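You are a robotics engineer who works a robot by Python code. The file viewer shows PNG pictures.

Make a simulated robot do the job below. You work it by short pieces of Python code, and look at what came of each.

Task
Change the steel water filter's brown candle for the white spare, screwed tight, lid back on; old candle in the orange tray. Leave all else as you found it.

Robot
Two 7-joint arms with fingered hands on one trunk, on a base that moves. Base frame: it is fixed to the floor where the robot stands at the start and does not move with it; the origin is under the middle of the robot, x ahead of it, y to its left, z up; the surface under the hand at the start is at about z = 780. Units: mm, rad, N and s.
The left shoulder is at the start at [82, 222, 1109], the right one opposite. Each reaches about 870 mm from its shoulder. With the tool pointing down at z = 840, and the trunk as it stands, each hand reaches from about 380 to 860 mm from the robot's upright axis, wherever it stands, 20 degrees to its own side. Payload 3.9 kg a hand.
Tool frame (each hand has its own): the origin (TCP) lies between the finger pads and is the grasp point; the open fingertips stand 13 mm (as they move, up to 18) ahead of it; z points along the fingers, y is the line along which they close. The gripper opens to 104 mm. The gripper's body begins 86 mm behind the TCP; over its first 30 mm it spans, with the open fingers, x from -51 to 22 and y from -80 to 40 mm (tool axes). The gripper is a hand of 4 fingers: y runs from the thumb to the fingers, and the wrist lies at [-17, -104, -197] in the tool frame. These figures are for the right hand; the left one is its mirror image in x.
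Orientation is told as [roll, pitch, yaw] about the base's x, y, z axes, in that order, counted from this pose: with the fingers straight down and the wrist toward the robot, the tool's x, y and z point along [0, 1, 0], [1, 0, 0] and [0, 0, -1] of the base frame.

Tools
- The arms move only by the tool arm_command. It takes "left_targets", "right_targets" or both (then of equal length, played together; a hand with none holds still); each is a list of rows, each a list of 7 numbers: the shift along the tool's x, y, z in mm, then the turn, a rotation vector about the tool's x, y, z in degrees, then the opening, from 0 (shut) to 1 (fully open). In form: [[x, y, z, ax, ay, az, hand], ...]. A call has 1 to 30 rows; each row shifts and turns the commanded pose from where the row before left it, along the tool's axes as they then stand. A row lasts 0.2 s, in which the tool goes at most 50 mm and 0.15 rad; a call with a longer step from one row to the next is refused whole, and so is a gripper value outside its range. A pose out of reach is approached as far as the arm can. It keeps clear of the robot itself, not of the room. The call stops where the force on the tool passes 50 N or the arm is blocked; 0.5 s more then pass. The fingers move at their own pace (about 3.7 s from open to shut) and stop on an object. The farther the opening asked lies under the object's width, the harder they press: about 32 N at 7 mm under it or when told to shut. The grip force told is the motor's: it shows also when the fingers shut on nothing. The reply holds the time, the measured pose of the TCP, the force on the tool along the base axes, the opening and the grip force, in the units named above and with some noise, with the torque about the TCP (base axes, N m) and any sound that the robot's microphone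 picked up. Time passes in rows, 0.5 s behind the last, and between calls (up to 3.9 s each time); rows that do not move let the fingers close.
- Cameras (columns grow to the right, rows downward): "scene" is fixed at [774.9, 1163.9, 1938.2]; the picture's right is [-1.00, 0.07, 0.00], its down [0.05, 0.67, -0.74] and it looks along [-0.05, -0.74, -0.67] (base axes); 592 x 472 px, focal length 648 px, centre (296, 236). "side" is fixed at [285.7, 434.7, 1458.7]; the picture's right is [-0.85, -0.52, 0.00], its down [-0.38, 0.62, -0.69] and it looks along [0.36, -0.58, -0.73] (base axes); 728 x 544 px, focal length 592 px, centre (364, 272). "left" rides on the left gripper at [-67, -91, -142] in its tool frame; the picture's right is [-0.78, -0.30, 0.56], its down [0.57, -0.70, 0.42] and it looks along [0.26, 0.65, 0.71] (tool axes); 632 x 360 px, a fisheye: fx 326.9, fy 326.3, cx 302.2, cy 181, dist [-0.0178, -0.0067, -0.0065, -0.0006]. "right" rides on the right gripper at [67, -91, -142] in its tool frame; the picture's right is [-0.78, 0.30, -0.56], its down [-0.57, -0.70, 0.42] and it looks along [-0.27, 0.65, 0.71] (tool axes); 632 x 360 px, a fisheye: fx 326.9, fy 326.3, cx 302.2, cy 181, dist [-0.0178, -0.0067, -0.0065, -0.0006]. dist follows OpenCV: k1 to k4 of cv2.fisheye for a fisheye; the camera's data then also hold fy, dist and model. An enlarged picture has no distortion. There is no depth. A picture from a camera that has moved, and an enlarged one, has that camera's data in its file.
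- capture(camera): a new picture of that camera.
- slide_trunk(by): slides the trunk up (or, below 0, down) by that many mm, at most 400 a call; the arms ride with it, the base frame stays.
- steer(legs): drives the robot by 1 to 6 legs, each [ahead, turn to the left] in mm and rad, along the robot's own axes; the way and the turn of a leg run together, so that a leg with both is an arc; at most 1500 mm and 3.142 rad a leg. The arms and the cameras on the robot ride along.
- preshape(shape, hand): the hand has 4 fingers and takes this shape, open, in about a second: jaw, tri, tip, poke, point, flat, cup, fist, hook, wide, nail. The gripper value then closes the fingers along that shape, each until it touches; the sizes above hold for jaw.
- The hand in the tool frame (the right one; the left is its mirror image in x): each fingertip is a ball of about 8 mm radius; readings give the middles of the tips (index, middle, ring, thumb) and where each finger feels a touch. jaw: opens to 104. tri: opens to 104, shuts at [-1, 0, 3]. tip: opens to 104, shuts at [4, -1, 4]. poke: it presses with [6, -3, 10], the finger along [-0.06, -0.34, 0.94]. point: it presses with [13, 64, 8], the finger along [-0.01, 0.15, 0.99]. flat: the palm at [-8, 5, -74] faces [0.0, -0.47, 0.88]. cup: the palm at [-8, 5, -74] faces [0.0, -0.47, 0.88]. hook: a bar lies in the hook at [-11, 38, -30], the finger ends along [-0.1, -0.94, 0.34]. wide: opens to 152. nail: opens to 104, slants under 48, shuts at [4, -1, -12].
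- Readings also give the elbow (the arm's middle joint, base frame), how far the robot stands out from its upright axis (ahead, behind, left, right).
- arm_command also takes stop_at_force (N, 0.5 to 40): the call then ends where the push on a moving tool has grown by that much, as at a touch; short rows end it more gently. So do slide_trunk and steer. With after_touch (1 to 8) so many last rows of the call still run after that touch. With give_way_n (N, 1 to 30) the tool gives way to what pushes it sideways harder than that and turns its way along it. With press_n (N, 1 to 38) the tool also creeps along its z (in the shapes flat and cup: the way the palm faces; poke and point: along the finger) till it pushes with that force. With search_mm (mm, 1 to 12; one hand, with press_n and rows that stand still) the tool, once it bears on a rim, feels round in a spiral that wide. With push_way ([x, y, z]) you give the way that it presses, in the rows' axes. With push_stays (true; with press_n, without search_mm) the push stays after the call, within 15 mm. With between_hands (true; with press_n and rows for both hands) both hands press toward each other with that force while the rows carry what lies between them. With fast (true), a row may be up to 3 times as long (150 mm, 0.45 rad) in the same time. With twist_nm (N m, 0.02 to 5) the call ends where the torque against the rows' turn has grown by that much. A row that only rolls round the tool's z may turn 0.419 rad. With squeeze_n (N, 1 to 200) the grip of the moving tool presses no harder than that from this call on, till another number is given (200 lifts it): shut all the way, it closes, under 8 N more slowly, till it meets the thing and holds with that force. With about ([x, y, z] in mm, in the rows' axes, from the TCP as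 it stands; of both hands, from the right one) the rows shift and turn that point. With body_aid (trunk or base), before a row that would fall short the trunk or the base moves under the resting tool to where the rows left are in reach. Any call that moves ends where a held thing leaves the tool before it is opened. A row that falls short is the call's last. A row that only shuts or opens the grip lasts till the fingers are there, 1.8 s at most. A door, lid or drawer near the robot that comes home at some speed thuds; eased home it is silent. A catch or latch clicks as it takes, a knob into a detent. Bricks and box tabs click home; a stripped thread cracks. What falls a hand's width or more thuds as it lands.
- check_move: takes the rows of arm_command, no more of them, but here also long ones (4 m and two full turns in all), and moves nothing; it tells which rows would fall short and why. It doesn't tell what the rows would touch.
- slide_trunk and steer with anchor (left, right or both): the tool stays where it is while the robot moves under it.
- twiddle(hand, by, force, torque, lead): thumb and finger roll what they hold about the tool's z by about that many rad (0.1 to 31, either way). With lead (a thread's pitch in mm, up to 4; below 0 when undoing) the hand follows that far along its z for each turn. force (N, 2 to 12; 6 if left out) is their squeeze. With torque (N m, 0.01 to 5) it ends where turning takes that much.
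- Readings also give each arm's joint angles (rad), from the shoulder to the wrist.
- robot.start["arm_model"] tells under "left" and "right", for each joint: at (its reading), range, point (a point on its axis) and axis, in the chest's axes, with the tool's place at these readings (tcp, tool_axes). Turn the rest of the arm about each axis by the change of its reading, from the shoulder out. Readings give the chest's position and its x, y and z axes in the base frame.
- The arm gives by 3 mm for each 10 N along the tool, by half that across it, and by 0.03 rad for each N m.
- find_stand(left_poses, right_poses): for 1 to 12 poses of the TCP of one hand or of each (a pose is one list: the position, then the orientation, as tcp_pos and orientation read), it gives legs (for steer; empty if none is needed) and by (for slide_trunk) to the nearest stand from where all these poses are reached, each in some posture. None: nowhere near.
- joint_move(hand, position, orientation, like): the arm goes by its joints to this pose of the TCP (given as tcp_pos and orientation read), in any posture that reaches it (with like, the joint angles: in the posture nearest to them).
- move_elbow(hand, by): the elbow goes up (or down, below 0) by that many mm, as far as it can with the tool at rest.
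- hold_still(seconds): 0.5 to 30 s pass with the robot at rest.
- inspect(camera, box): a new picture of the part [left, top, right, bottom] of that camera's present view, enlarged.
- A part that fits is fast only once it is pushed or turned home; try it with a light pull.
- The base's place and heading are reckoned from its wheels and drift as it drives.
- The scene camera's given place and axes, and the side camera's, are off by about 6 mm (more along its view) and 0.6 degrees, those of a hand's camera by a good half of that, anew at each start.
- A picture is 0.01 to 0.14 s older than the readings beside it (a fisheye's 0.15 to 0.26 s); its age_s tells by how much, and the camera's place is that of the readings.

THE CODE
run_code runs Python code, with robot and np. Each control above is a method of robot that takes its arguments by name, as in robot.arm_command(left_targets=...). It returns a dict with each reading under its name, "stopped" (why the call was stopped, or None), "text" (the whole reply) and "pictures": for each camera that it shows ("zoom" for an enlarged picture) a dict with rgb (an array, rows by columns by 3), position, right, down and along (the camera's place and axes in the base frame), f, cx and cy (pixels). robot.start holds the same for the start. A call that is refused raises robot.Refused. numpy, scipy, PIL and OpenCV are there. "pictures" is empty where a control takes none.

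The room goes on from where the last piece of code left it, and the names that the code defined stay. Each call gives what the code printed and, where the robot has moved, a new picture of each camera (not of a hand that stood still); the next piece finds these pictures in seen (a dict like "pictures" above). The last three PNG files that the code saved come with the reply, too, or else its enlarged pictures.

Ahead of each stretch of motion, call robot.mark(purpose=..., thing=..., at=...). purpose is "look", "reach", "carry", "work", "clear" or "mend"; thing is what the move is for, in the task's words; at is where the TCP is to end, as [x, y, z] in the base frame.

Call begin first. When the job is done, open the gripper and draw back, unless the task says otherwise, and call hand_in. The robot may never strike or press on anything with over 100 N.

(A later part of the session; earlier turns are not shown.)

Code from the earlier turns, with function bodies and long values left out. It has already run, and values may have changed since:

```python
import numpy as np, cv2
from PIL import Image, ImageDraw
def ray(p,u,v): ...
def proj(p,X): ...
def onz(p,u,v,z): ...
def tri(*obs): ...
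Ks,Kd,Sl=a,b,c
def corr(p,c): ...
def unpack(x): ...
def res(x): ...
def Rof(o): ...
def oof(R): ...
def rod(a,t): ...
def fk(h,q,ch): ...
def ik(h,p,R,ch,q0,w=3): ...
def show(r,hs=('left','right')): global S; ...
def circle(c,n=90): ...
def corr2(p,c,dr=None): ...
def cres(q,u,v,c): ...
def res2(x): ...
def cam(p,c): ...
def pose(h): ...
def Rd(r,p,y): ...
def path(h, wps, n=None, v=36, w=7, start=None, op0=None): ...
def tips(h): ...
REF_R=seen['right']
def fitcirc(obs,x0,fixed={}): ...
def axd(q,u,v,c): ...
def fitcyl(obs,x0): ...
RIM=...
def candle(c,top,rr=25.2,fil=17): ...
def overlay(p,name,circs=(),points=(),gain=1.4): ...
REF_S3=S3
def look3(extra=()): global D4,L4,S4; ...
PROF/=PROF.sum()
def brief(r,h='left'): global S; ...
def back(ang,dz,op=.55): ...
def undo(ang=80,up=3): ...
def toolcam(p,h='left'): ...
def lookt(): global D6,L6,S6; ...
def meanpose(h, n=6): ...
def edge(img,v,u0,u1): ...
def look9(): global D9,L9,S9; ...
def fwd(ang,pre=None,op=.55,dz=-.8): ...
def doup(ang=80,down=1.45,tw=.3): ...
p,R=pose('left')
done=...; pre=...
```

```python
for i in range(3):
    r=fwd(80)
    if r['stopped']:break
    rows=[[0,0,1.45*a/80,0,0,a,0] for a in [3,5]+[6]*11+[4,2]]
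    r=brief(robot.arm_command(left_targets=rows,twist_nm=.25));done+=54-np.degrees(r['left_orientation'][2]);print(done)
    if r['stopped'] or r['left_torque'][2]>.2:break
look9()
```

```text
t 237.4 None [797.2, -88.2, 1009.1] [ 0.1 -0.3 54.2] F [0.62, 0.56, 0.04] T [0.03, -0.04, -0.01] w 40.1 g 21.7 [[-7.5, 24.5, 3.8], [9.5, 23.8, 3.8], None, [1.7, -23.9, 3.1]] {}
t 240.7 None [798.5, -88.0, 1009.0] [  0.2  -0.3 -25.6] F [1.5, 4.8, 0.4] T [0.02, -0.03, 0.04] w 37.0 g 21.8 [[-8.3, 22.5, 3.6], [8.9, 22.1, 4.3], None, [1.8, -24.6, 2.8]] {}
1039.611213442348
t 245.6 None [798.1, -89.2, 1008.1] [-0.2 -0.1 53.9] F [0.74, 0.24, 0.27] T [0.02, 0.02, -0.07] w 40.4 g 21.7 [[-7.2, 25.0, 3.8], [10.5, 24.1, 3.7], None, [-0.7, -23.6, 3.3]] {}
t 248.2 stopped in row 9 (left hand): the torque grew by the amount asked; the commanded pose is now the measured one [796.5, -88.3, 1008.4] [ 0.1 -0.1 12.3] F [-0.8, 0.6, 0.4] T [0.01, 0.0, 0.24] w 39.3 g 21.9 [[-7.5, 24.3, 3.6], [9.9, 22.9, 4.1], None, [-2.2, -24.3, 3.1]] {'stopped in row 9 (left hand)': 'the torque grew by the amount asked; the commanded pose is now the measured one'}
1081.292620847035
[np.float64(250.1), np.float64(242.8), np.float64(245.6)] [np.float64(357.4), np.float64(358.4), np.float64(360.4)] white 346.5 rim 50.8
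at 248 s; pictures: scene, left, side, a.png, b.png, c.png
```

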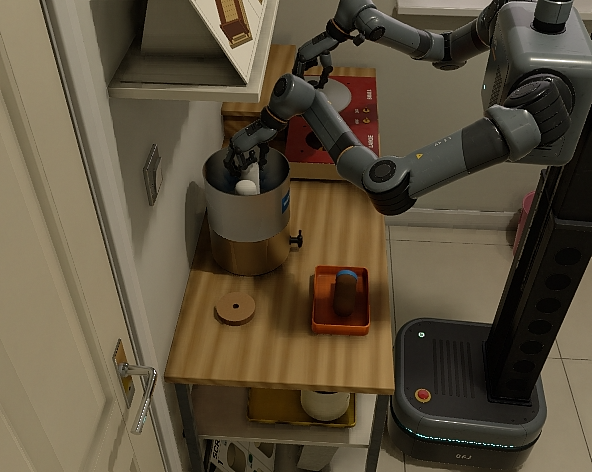

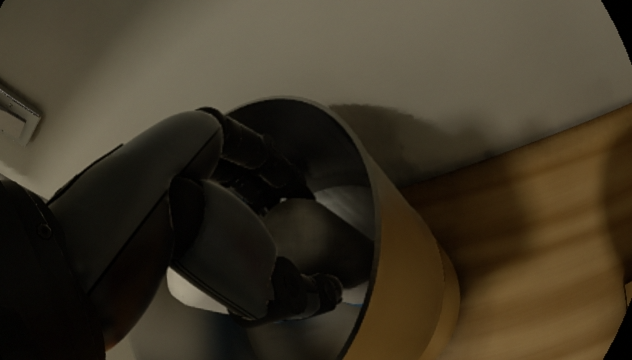

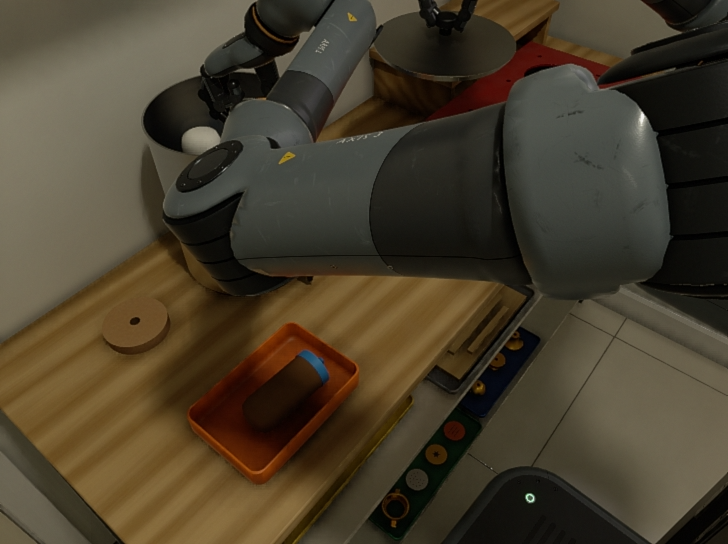

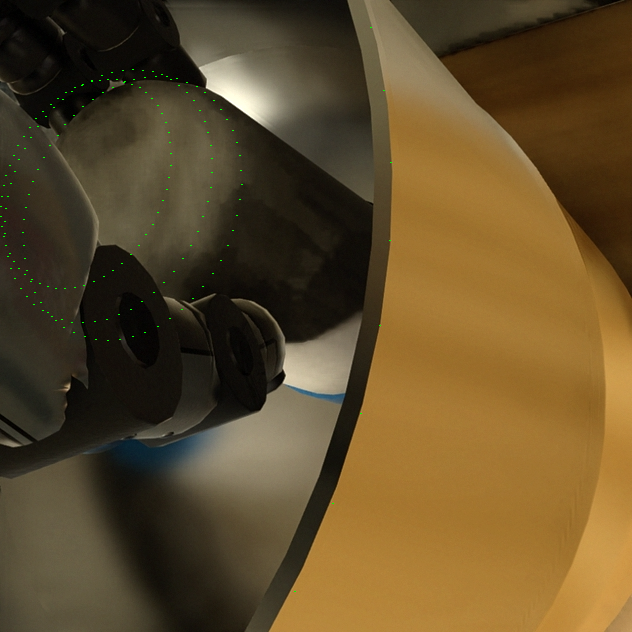

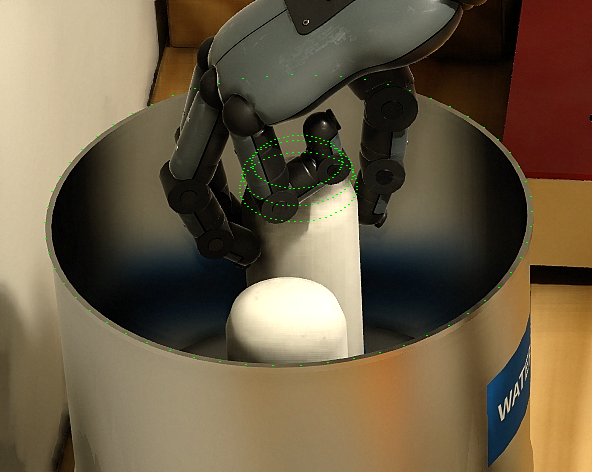

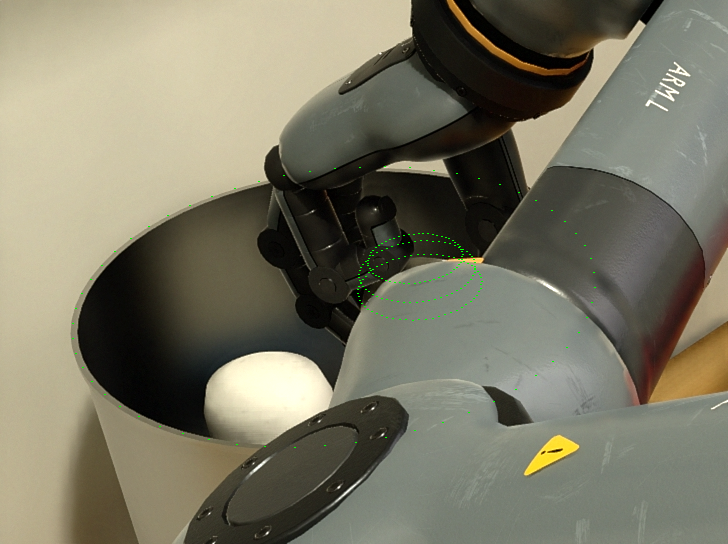

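```python
for i in range(3):
    r=brief(robot.arm_command(left_targets=[[0,0,0,0,0,1.7,0]]*3,twist_nm=.35));print(r['left_fingertips'])
    if r['stopped'] or r['left_torque'][2]>.5:break
look9()
```

```text
t 249.4 stopped in row 3 (left hand): the torque grew by the amount asked; the commanded pose is now the measured one [796.4, -88.1, 1008.4] [-0.1  0.1 10.1] F [-0.9, 0.0, 0.7] T [0.04, 0.01, 0.56] w 39.1 g 22.3 [[-7.4, 23.6, 4.0], [8.9, 23.0, 3.8], None, [-2.0, -24.2, 2.9]] {'stopped in row 3 (left hand)': 'the torque grew by the amount asked; the commanded pose is now the measured one'}
[[-8.6, 28.7, 3.9], [10.9, 28.1, 4.3], [30.2, -4.1, -64.6], [-2.0, -28.4, 2.9]]
[np.float64(249.0), np.float64(241.5), np.float64(245.6)] [np.float64(357.4), np.float64(358.5), np.float64(360.4)] white 346.5 rim 50.8
at 249 s; pictures: scene, side, a.png, b.png, c.png
```

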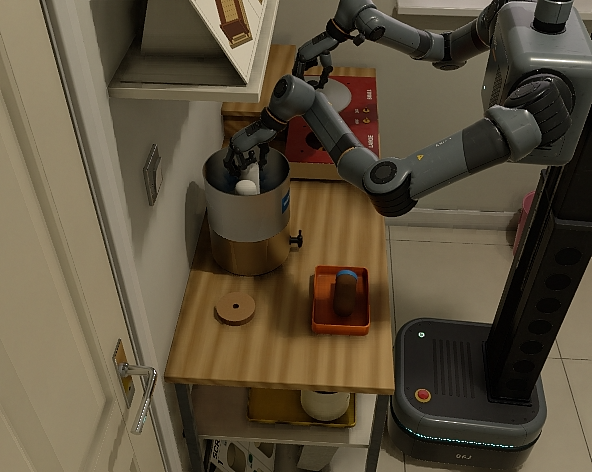

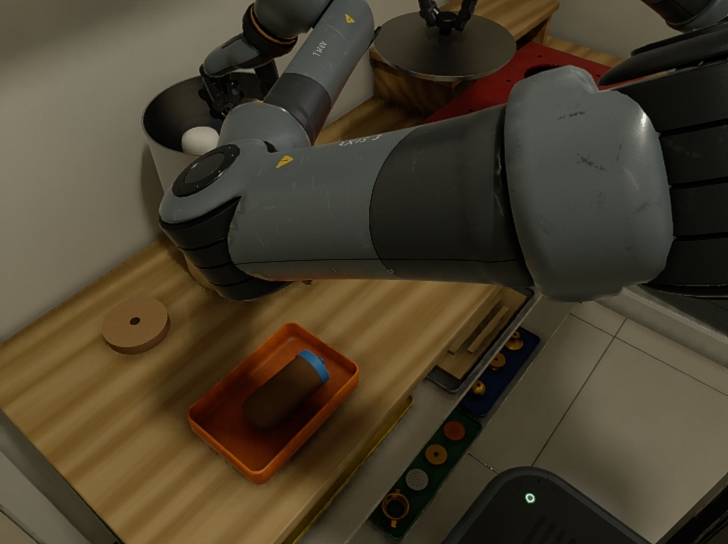

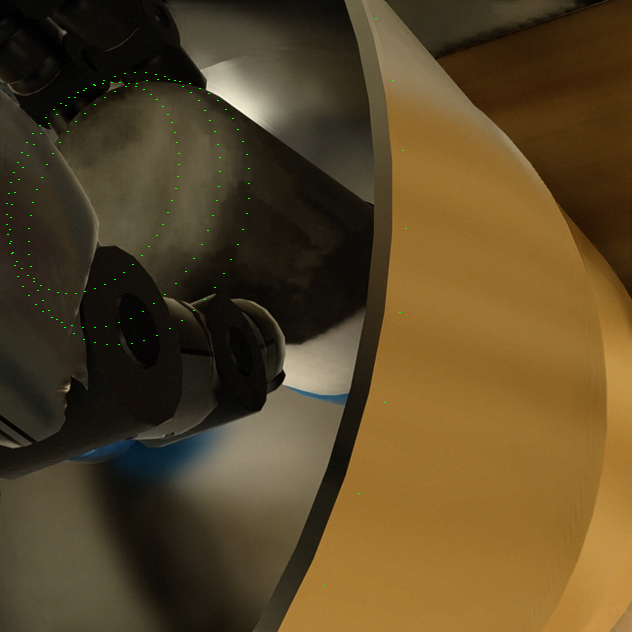

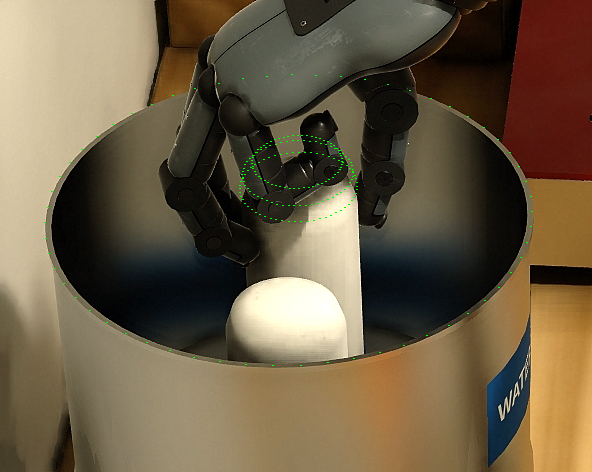

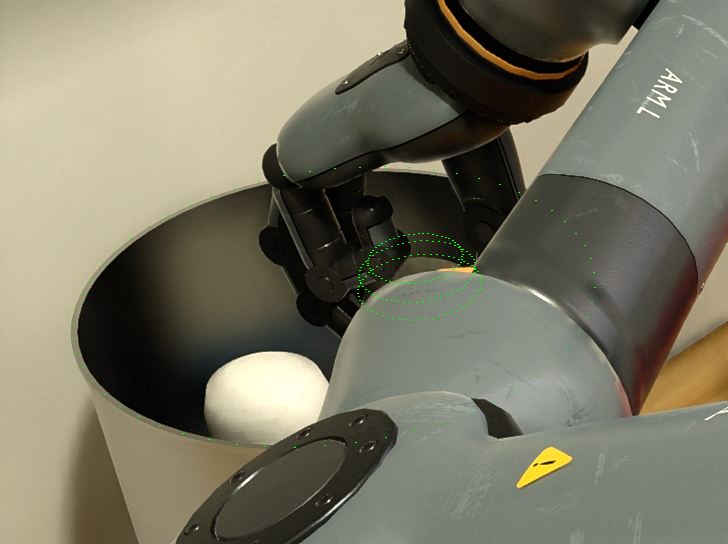

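```python
r=brief(robot.arm_command(left_targets=[[0,0,0,0,0,.6,0]]*8,twist_nm=.16));print(r['left_fingertips'])
print(r['text'])
```

```text
t 250.6 stopped in row 4 (left hand): the torque grew by the amount asked; the commanded pose is now the measured one [796.1, -88.2, 1008.3] [ 0.1  0.  10. ] F [2.0, -0.1, 1.3] T [0.02, -0.04, 0.63] w 39.1 g 22.0 [[-7.4, 24.4, 4.1], [9.5, 23.4, 3.5], None, [-1.7, -24.1, 2.9]] {'stopped in row 4 (left hand)': 'the torque grew by the amount asked; the commanded pose is now the measured one'}
[[-8.6, 28.7, 3.9], [10.9, 28.1, 4.3], [30.2, -4.1, -64.6], [-2.0, -28.4, 2.9]]
t: 250.6
left_tcp_pos: [796.1, -88.2, 1008.3]
left_orientation: [0.001, 0.0, 0.175]
left_ft_force: [2.0, -0.1, 1.3]
left_torque: [0.02, -0.04, 0.63]
left_width: 39.1
left_finger_force: 22.0
left_shape: tri
left_fingertips: [[-8.6, 28.7, 3.9], [10.9, 28.1, 4.3], [30.2, -4.1, -64.6], [-2.0, -28.4, 2.9]]
left_touch: [[-7.4, 24.4, 4.1], [9.5, 23.4, 3.5], -, [-1.7, -24.1, 2.9]]
left_joint angles: [0.981, 0.517, -1.065, 1.532, 0.452, -1.518, 1.473]
left_elbow: [521.7, 216.7, 1176.9]
right_tcp_pos: [622.7, -332.7, 1088.3]
right_orientation: [0.001, -0.002, 0.004]
right_ft_force: [-0.5, -0.8, -2.5]
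right_torque: [-0.02, -0.02, -0.02]
right_width: 21.4
right_finger_force: 19.8
right_shape: tri
right_fingertips: [[8.5, 18.9, 3.3], [-10.7, 17.7, 4.5], [-30.5, -4.8, -64.0], [0.8, -20.4, 2.8]]
right_touch: [[5.7, 15.1, 4.8], [-8.8, 13.9, 4.1], -, [-0.6, -15.5, 3.7]]
right_joint angles: [0.302, 0.789, -0.246, 2.25, 0.654, -1.553, 0.543]
right_elbow: [233.8, -455.9, 1110.6]
left joints allow a turn about the tool's z of: [2.269, -1.222]
trunk travel left (down, up): [-751.0, 189.0]
robot x, y, heading: [136.5, -12.4, -0.194]
stands out: [721.0, 238.0, 370.0, 496.0]
chest position: [138.1, -14.6, 1297.9]
chest axes: [[0.9818, -0.19, -0.0006], [0.19, 0.9818, 0.0002], [0.0005, -0.0003, 1.0]]
stopped in row 4 (left hand): the torque grew by the amount asked; the commanded pose is now the measured one
at 251 s; pictures: scene, side
```

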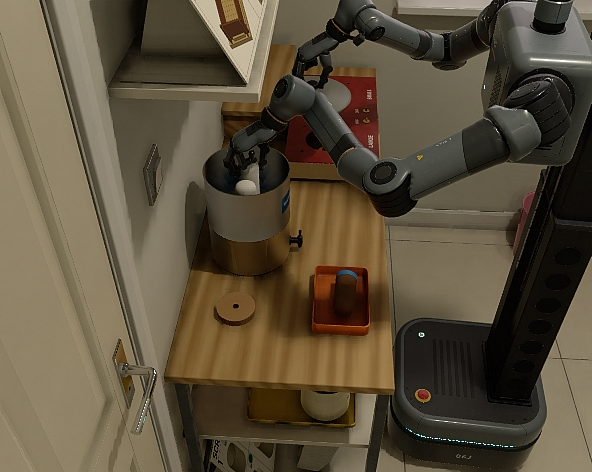

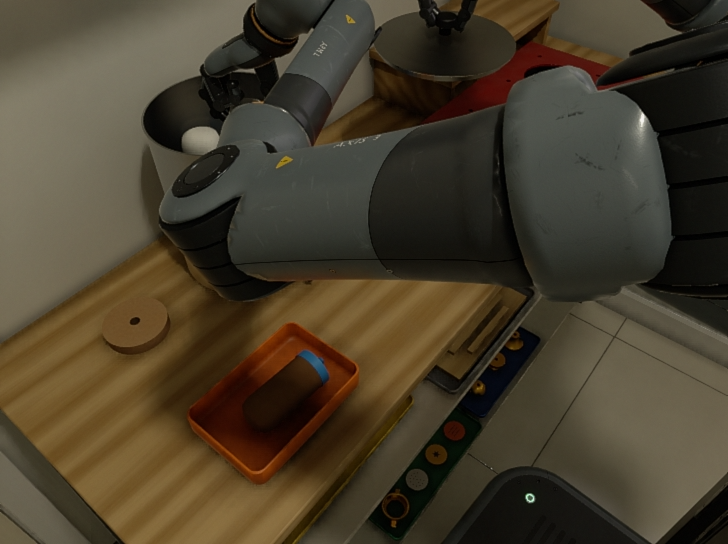

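```python
robot.mark(purpose='clear',thing="white spare",at=[660,150,1170])
rows=[[0,0,0,0,0,0,.58]]+path('left',[([796.5,-87.5,1075],Rd(0,0,8),.58),([760,-20,1140],Rd(0,0,-2),.7),([660,150,1170],Rd(0,0,-15),.9)],v=28,op0=.58)
r=show(robot.arm_command(left_targets=rows))
S10=robot.inspect(camera='scene',box=[195,130,300,215])['pictures']['zoom']
L10=robot.inspect(camera='left',box=[335,10,565,245])['pictures']['zoom']
R10=robot.capture(camera='right')['pictures']['right']
def vedge(img,u,v0,v1):return edge(np.asarray(img).transpose(1,0,2),u,v0,v1)
print('top old/new',vedge(REF_S3['rgb'],298,148,164),vedge(S10['rgb'],298,148,164),'other',vedge(REF_S3['rgb'],286,270,285),vedge(S10['rgb'],286,270,285))
overlay(cam(S10,'scene'),'a.png',[RIM]);overlay(cam(L10,'left'),'b.png',[RIM])
Image.fromarray(np.clip(np.concatenate([REF_R['rgb'],R10['rgb']]).astype(float)*1.5,0,255).astype(np.uint8)).save('c.png')
```

```text
t 255.2 stopped None
left [663.6, 154.3, 1167.7] [ -0.1   0.1 -15.9] F [-0.1, 0.0, -0.4] T [-0.02, -0.01, -0.02] w 93.4 g 0.0 q [0.182, 1.365, 0.003, 2.45, 1.101, -1.401, 0.838]
right [622.4, -332.2, 1088.6] [ 0.1 -0.1  0.2] F [-0.4, -0.1, -2.3] T [0.05, -0.01, -0.01] w 21.4 g 20.3 q [0.3, 0.789, -0.248, 2.25, 0.654, -1.552, 0.541]
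   right_touch [[6.5, 15.2, 4.8], [-8.3, 14.4, 4.0], None, [0.2, -15.0, 2.4]]
   left joints allow a turn about the tool's z of [3.84, -1.92]
top old/new 155.7 155.4 other 276.6 276.5
at 255 s; pictures: scene, left, side, a.png, b.png, c.png
```

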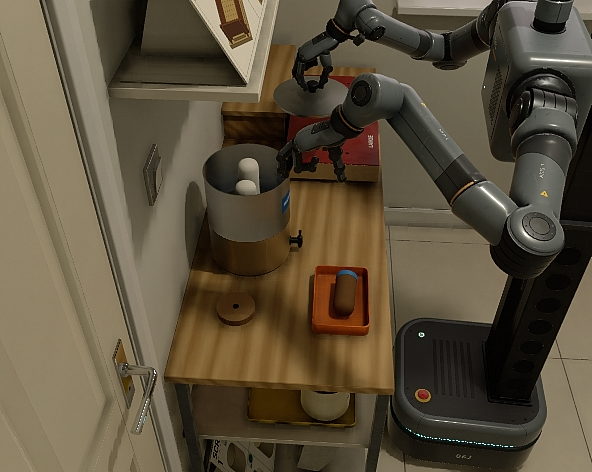

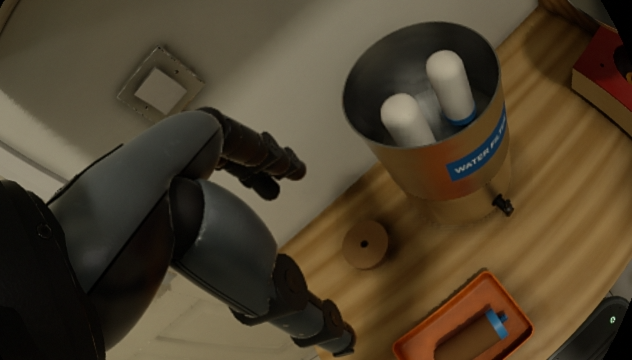

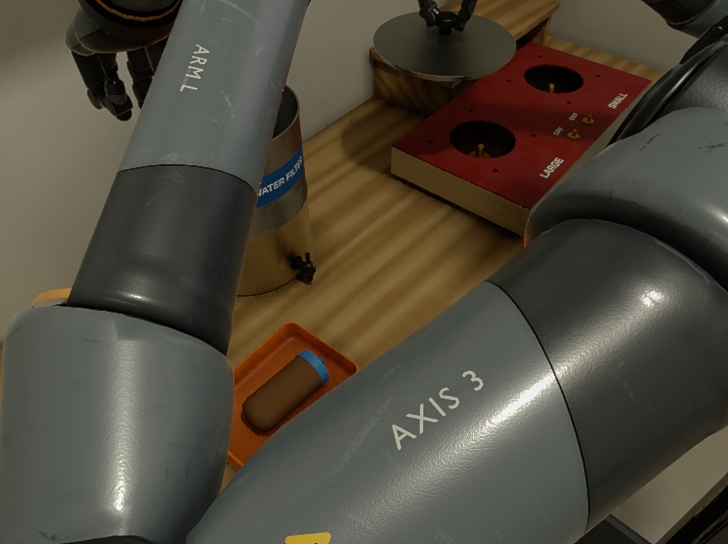

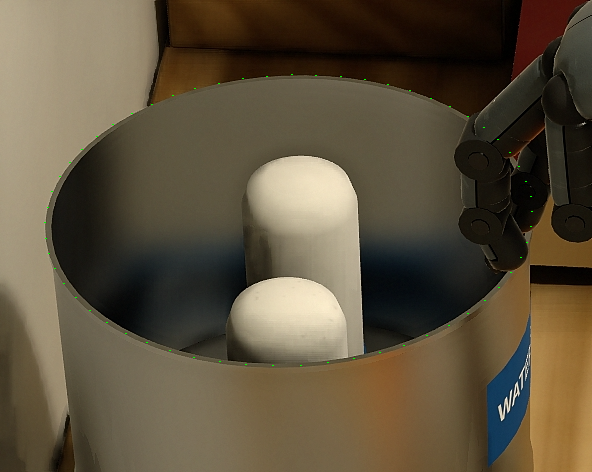

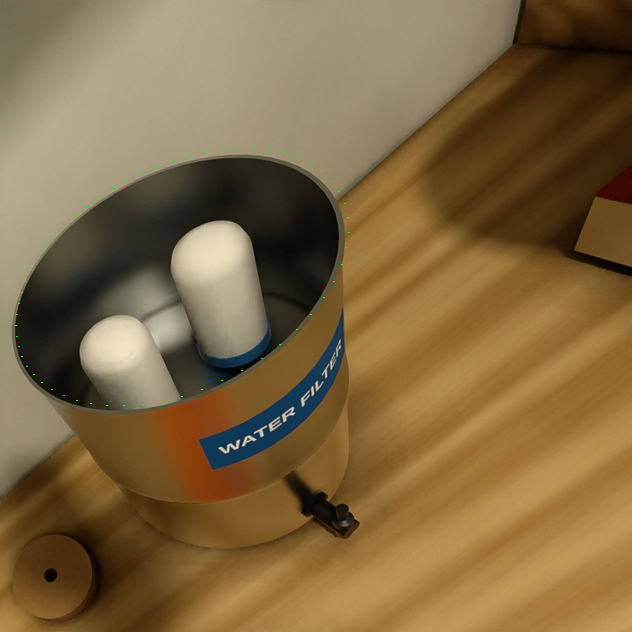

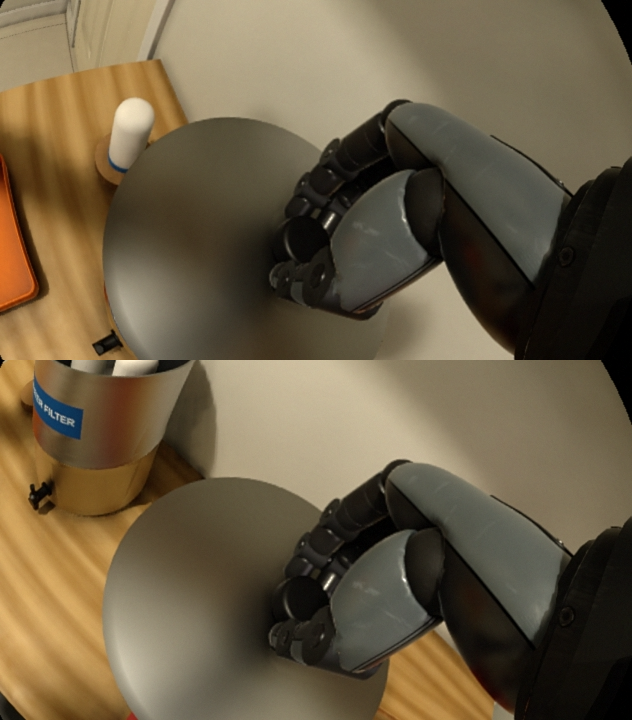

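```python
robot.mark(purpose='carry',thing="water filter's lid",at=[800,-44.5,1072])
rows=path('right',[([700,-200,1118],Rd(0,0,12),0),([785,-68,1112],Rd(0,0,23),0),([800,-44.5,1092],Rd(0,0,25),0)],v=30)
r=show(robot.arm_command(right_targets=rows),['right'])
S11=robot.inspect(camera='scene',box=[195,130,300,215])['pictures']['zoom']
L11=robot.inspect(camera='left',box=[325,0,535,190])['pictures']['zoom']
z=r['right_tcp_pos'][2]
overlay(cam(S11,'scene'),'a.png',[(799.5,-44,1042.7+z-1072.3,103.3)]);overlay(cam(L11,'left'),'b.png',[RIM,(799.5,-44,1042.7+z-1072.3,103.3)])
```

```text
t 258.6 stopped None
right [800.8, -43.7, 1092.7] [-0.1  0.  24.8] F [-0.2, -0.1, -2.5] T [0.02, 0.02, 0.01] w 21.4 g 20.2 q [1.056, 0.227, -0.757, 1.382, 0.674, -1.311, 0.415]
   right_touch [[5.7, 14.9, 5.8], [-9.0, 14.0, 4.1], None, [-0.6, -14.8, 3.5]]
   right joints allow a turn about the tool's z of [1.571, -1.047]
at 259 s; pictures: scene, right, side, a.png, b.png
```

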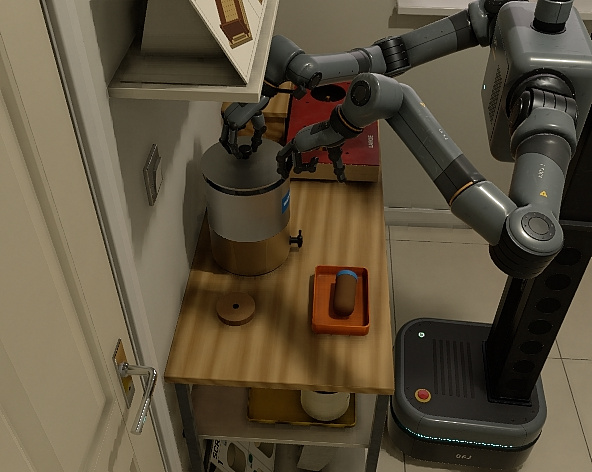

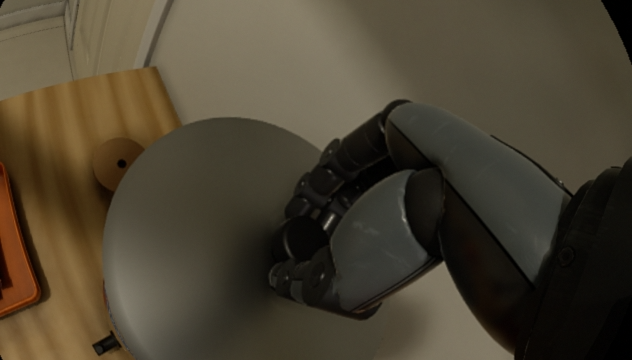

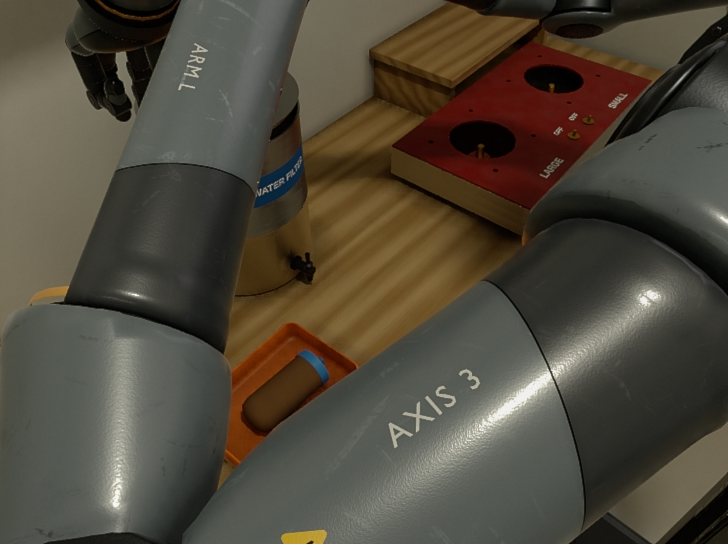

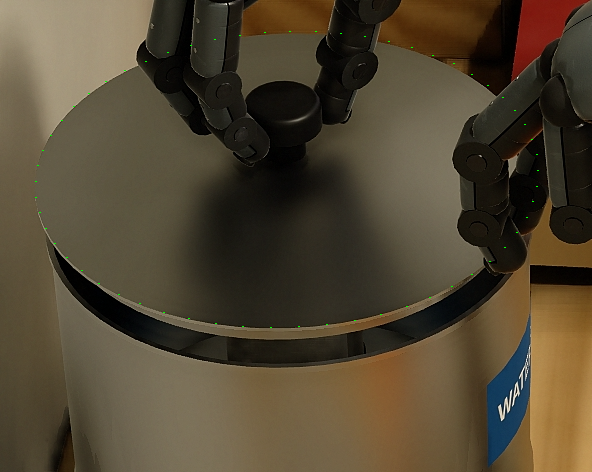

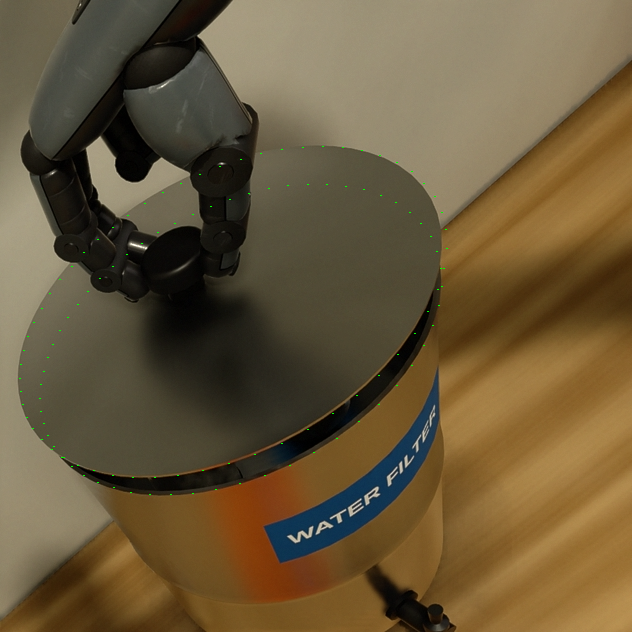

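```python
p,R=pose('right')
rows=[list(R.T@d)+[0,0,0,0] for d in([-.3,-.4,-4],[0,0,-5],[0,0,-4],[0,0,-3],[0,0,-3],[0,0,-2],[0,0,-2],[0,0,-2],[0,0,-2])]
r=brief(robot.arm_command(right_targets=rows,stop_at_force=8),'right')
S11=robot.inspect(camera='scene',box=[195,130,300,215])['pictures']['zoom']
L11=robot.inspect(camera='left',box=[325,0,535,190])['pictures']['zoom']
for im in(Ks['rgb'],S11['rgb']):print(edge(im,228,34,48),vedge(im,280,360,374),vedge(im,400,335,350),vedge(im,410,76,96),vedge(im,120,108,128))
```

```text
t 261.0 stopped in row 9 (right hand): the force on the tool changed by as much as was asked; the commanded pose now lies on the row's line, as far along as the tool got [799.8, -44.6, 1072.6] [ 0.  -0.1 24.6] F [-0.2, 1.0, 1.3] T [0.01, 0.0, -0.02] w 21.3 g 20.4 [[5.9, 15.2, 4.8], [-9.0, 14.0, 4.2], None, [-0.2, -15.2, 2.9]] {'stopped in row 9 (right hand)': "the force on the tool changed by as much as was asked; the commanded pose now lies on the row's line, as far along as the tool got"}
40.5 366.5 347.1 85.4 114.3
37.8 365.6 345.8 86.2 112.2
at 261 s; pictures: scene, right, side, 230_zoom.png, 231_zoom.png
```

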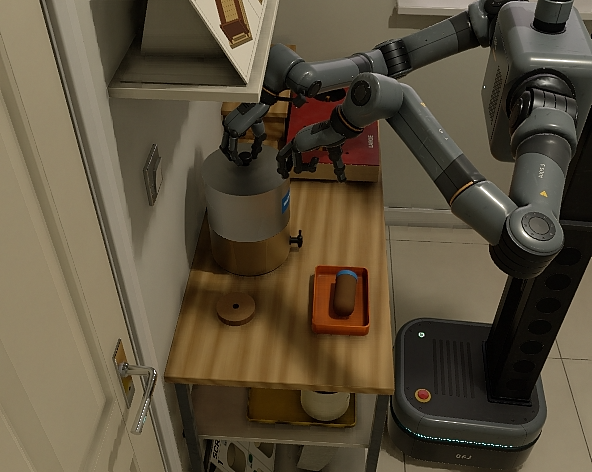

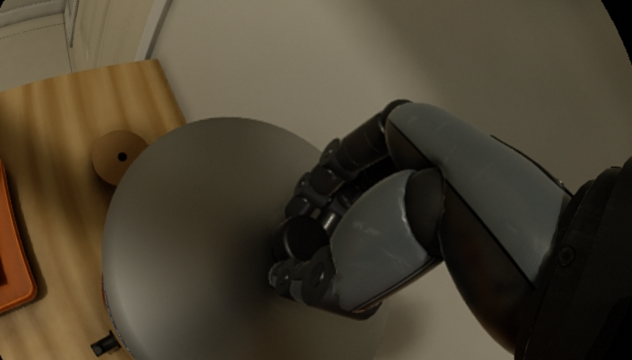

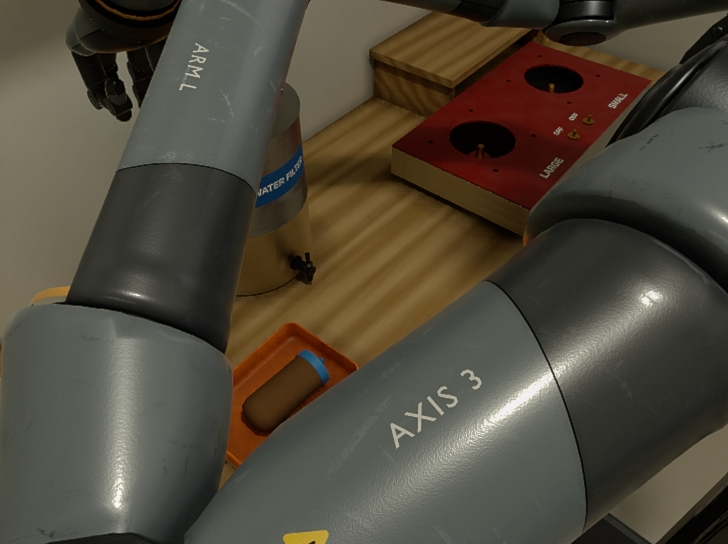

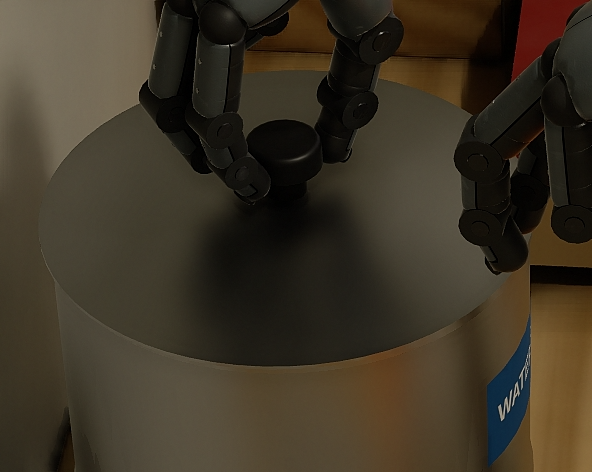

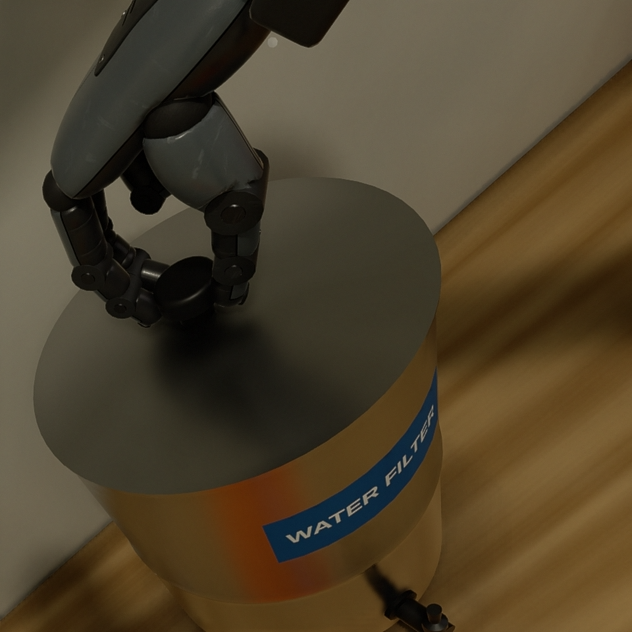

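```python
robot.mark(purpose='clear',thing="water filter's lid",at=[620,-270,1160])
rows=[[0,0,0,0,0,0,.5]]+path('right',[([797,-48,1115],Rd(0,0,24),.6),([720,-150,1155],Rd(0,0,12),.8),([620,-270,1160],Rd(0,0,0),.9)],v=30,op0=.5)
r=show(robot.arm_command(right_targets=rows))
S12=robot.inspect(camera='scene',box=[195,130,300,215])['pictures']['zoom']
S13=robot.inspect(camera='scene',box=[170,130,410,350])['pictures']['zoom']
L12=robot.inspect(camera='left',box=[320,0,570,360])['pictures']['zoom']
for im in(Ks['rgb'],S12['rgb']):print(edge(im,228,34,48),vedge(im,280,360,374),vedge(im,400,335,350),vedge(im,300,64,78),vedge(im,286,112,128))
```

```text
t 265.5 stopped None
left [663.6, 154.1, 1167.8] [ -0.1   0.2 -15.9] F [0.3, -0.8, 0.6] T [-0.03, 0.0, 0.0] w 93.3 g 0.0 q [0.185, 1.365, -0.002, 2.449, 1.1, -1.403, 0.841]
right [623.8, -271.5, 1159.7] [0.3 0.1 0.4] F [0.0, -1.0, 0.0] T [0.01, -0.01, -0.01] w 93.2 g 0.1 q [0.531, 0.682, -0.307, 2.297, 0.661, -1.805, 0.665]
   right joints allow a turn about the tool's z of [1.92, -3.84]
40.5 366.5 347.1 70.3 119.5
37.9 365.7 345.7 69.4 119.2
at 266 s; pictures: scene, right, side, 234_zoom.png, 235_zoom.png, 236_zoom.png
```

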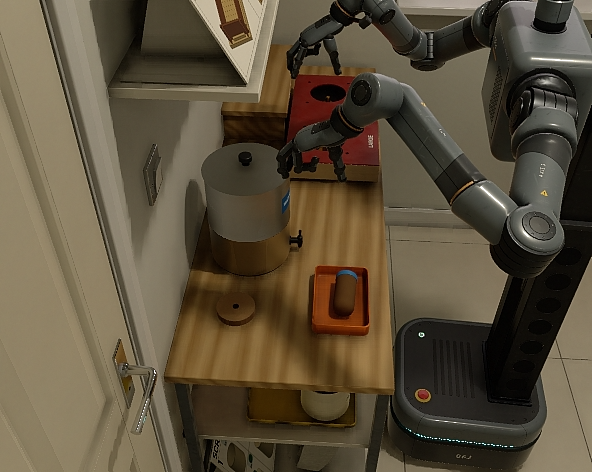

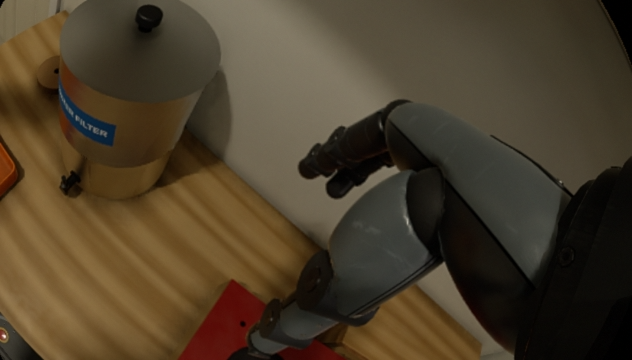

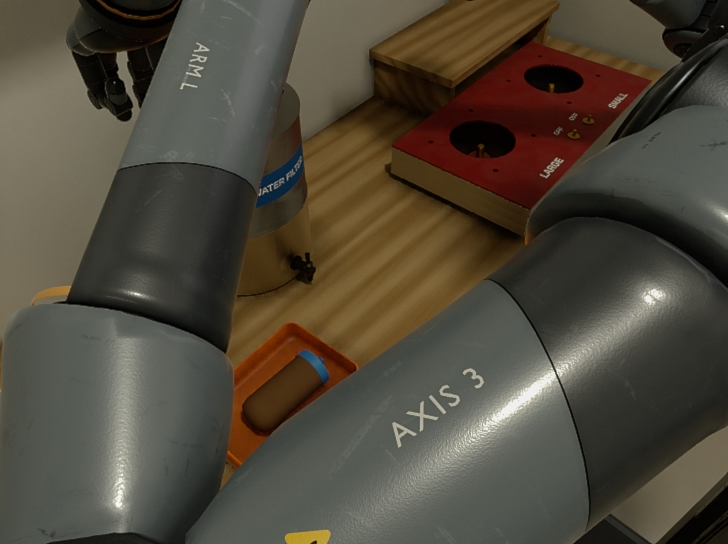

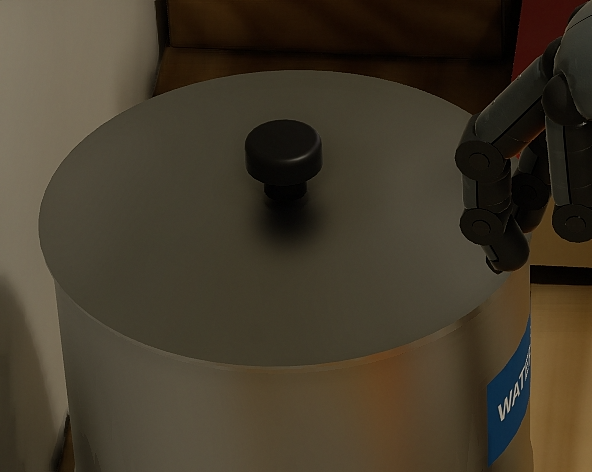

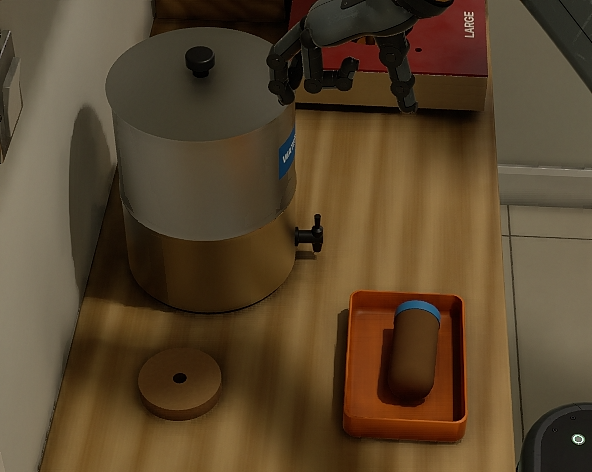

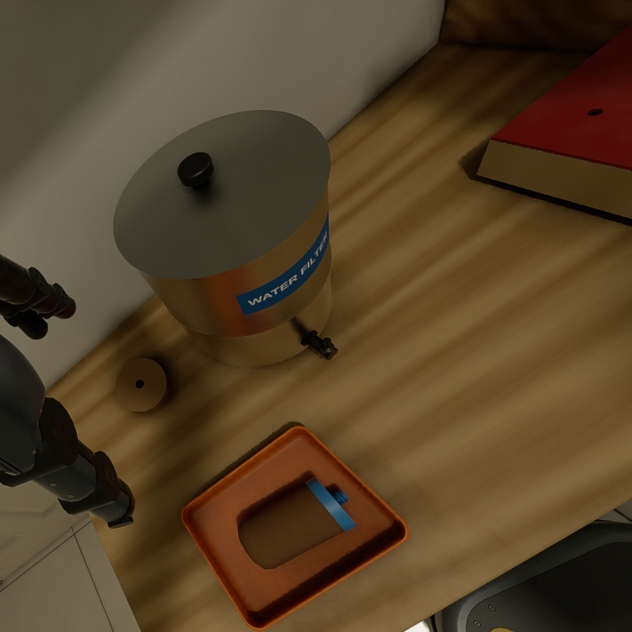

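Request:
hand_in()

```text
Handed in.
```

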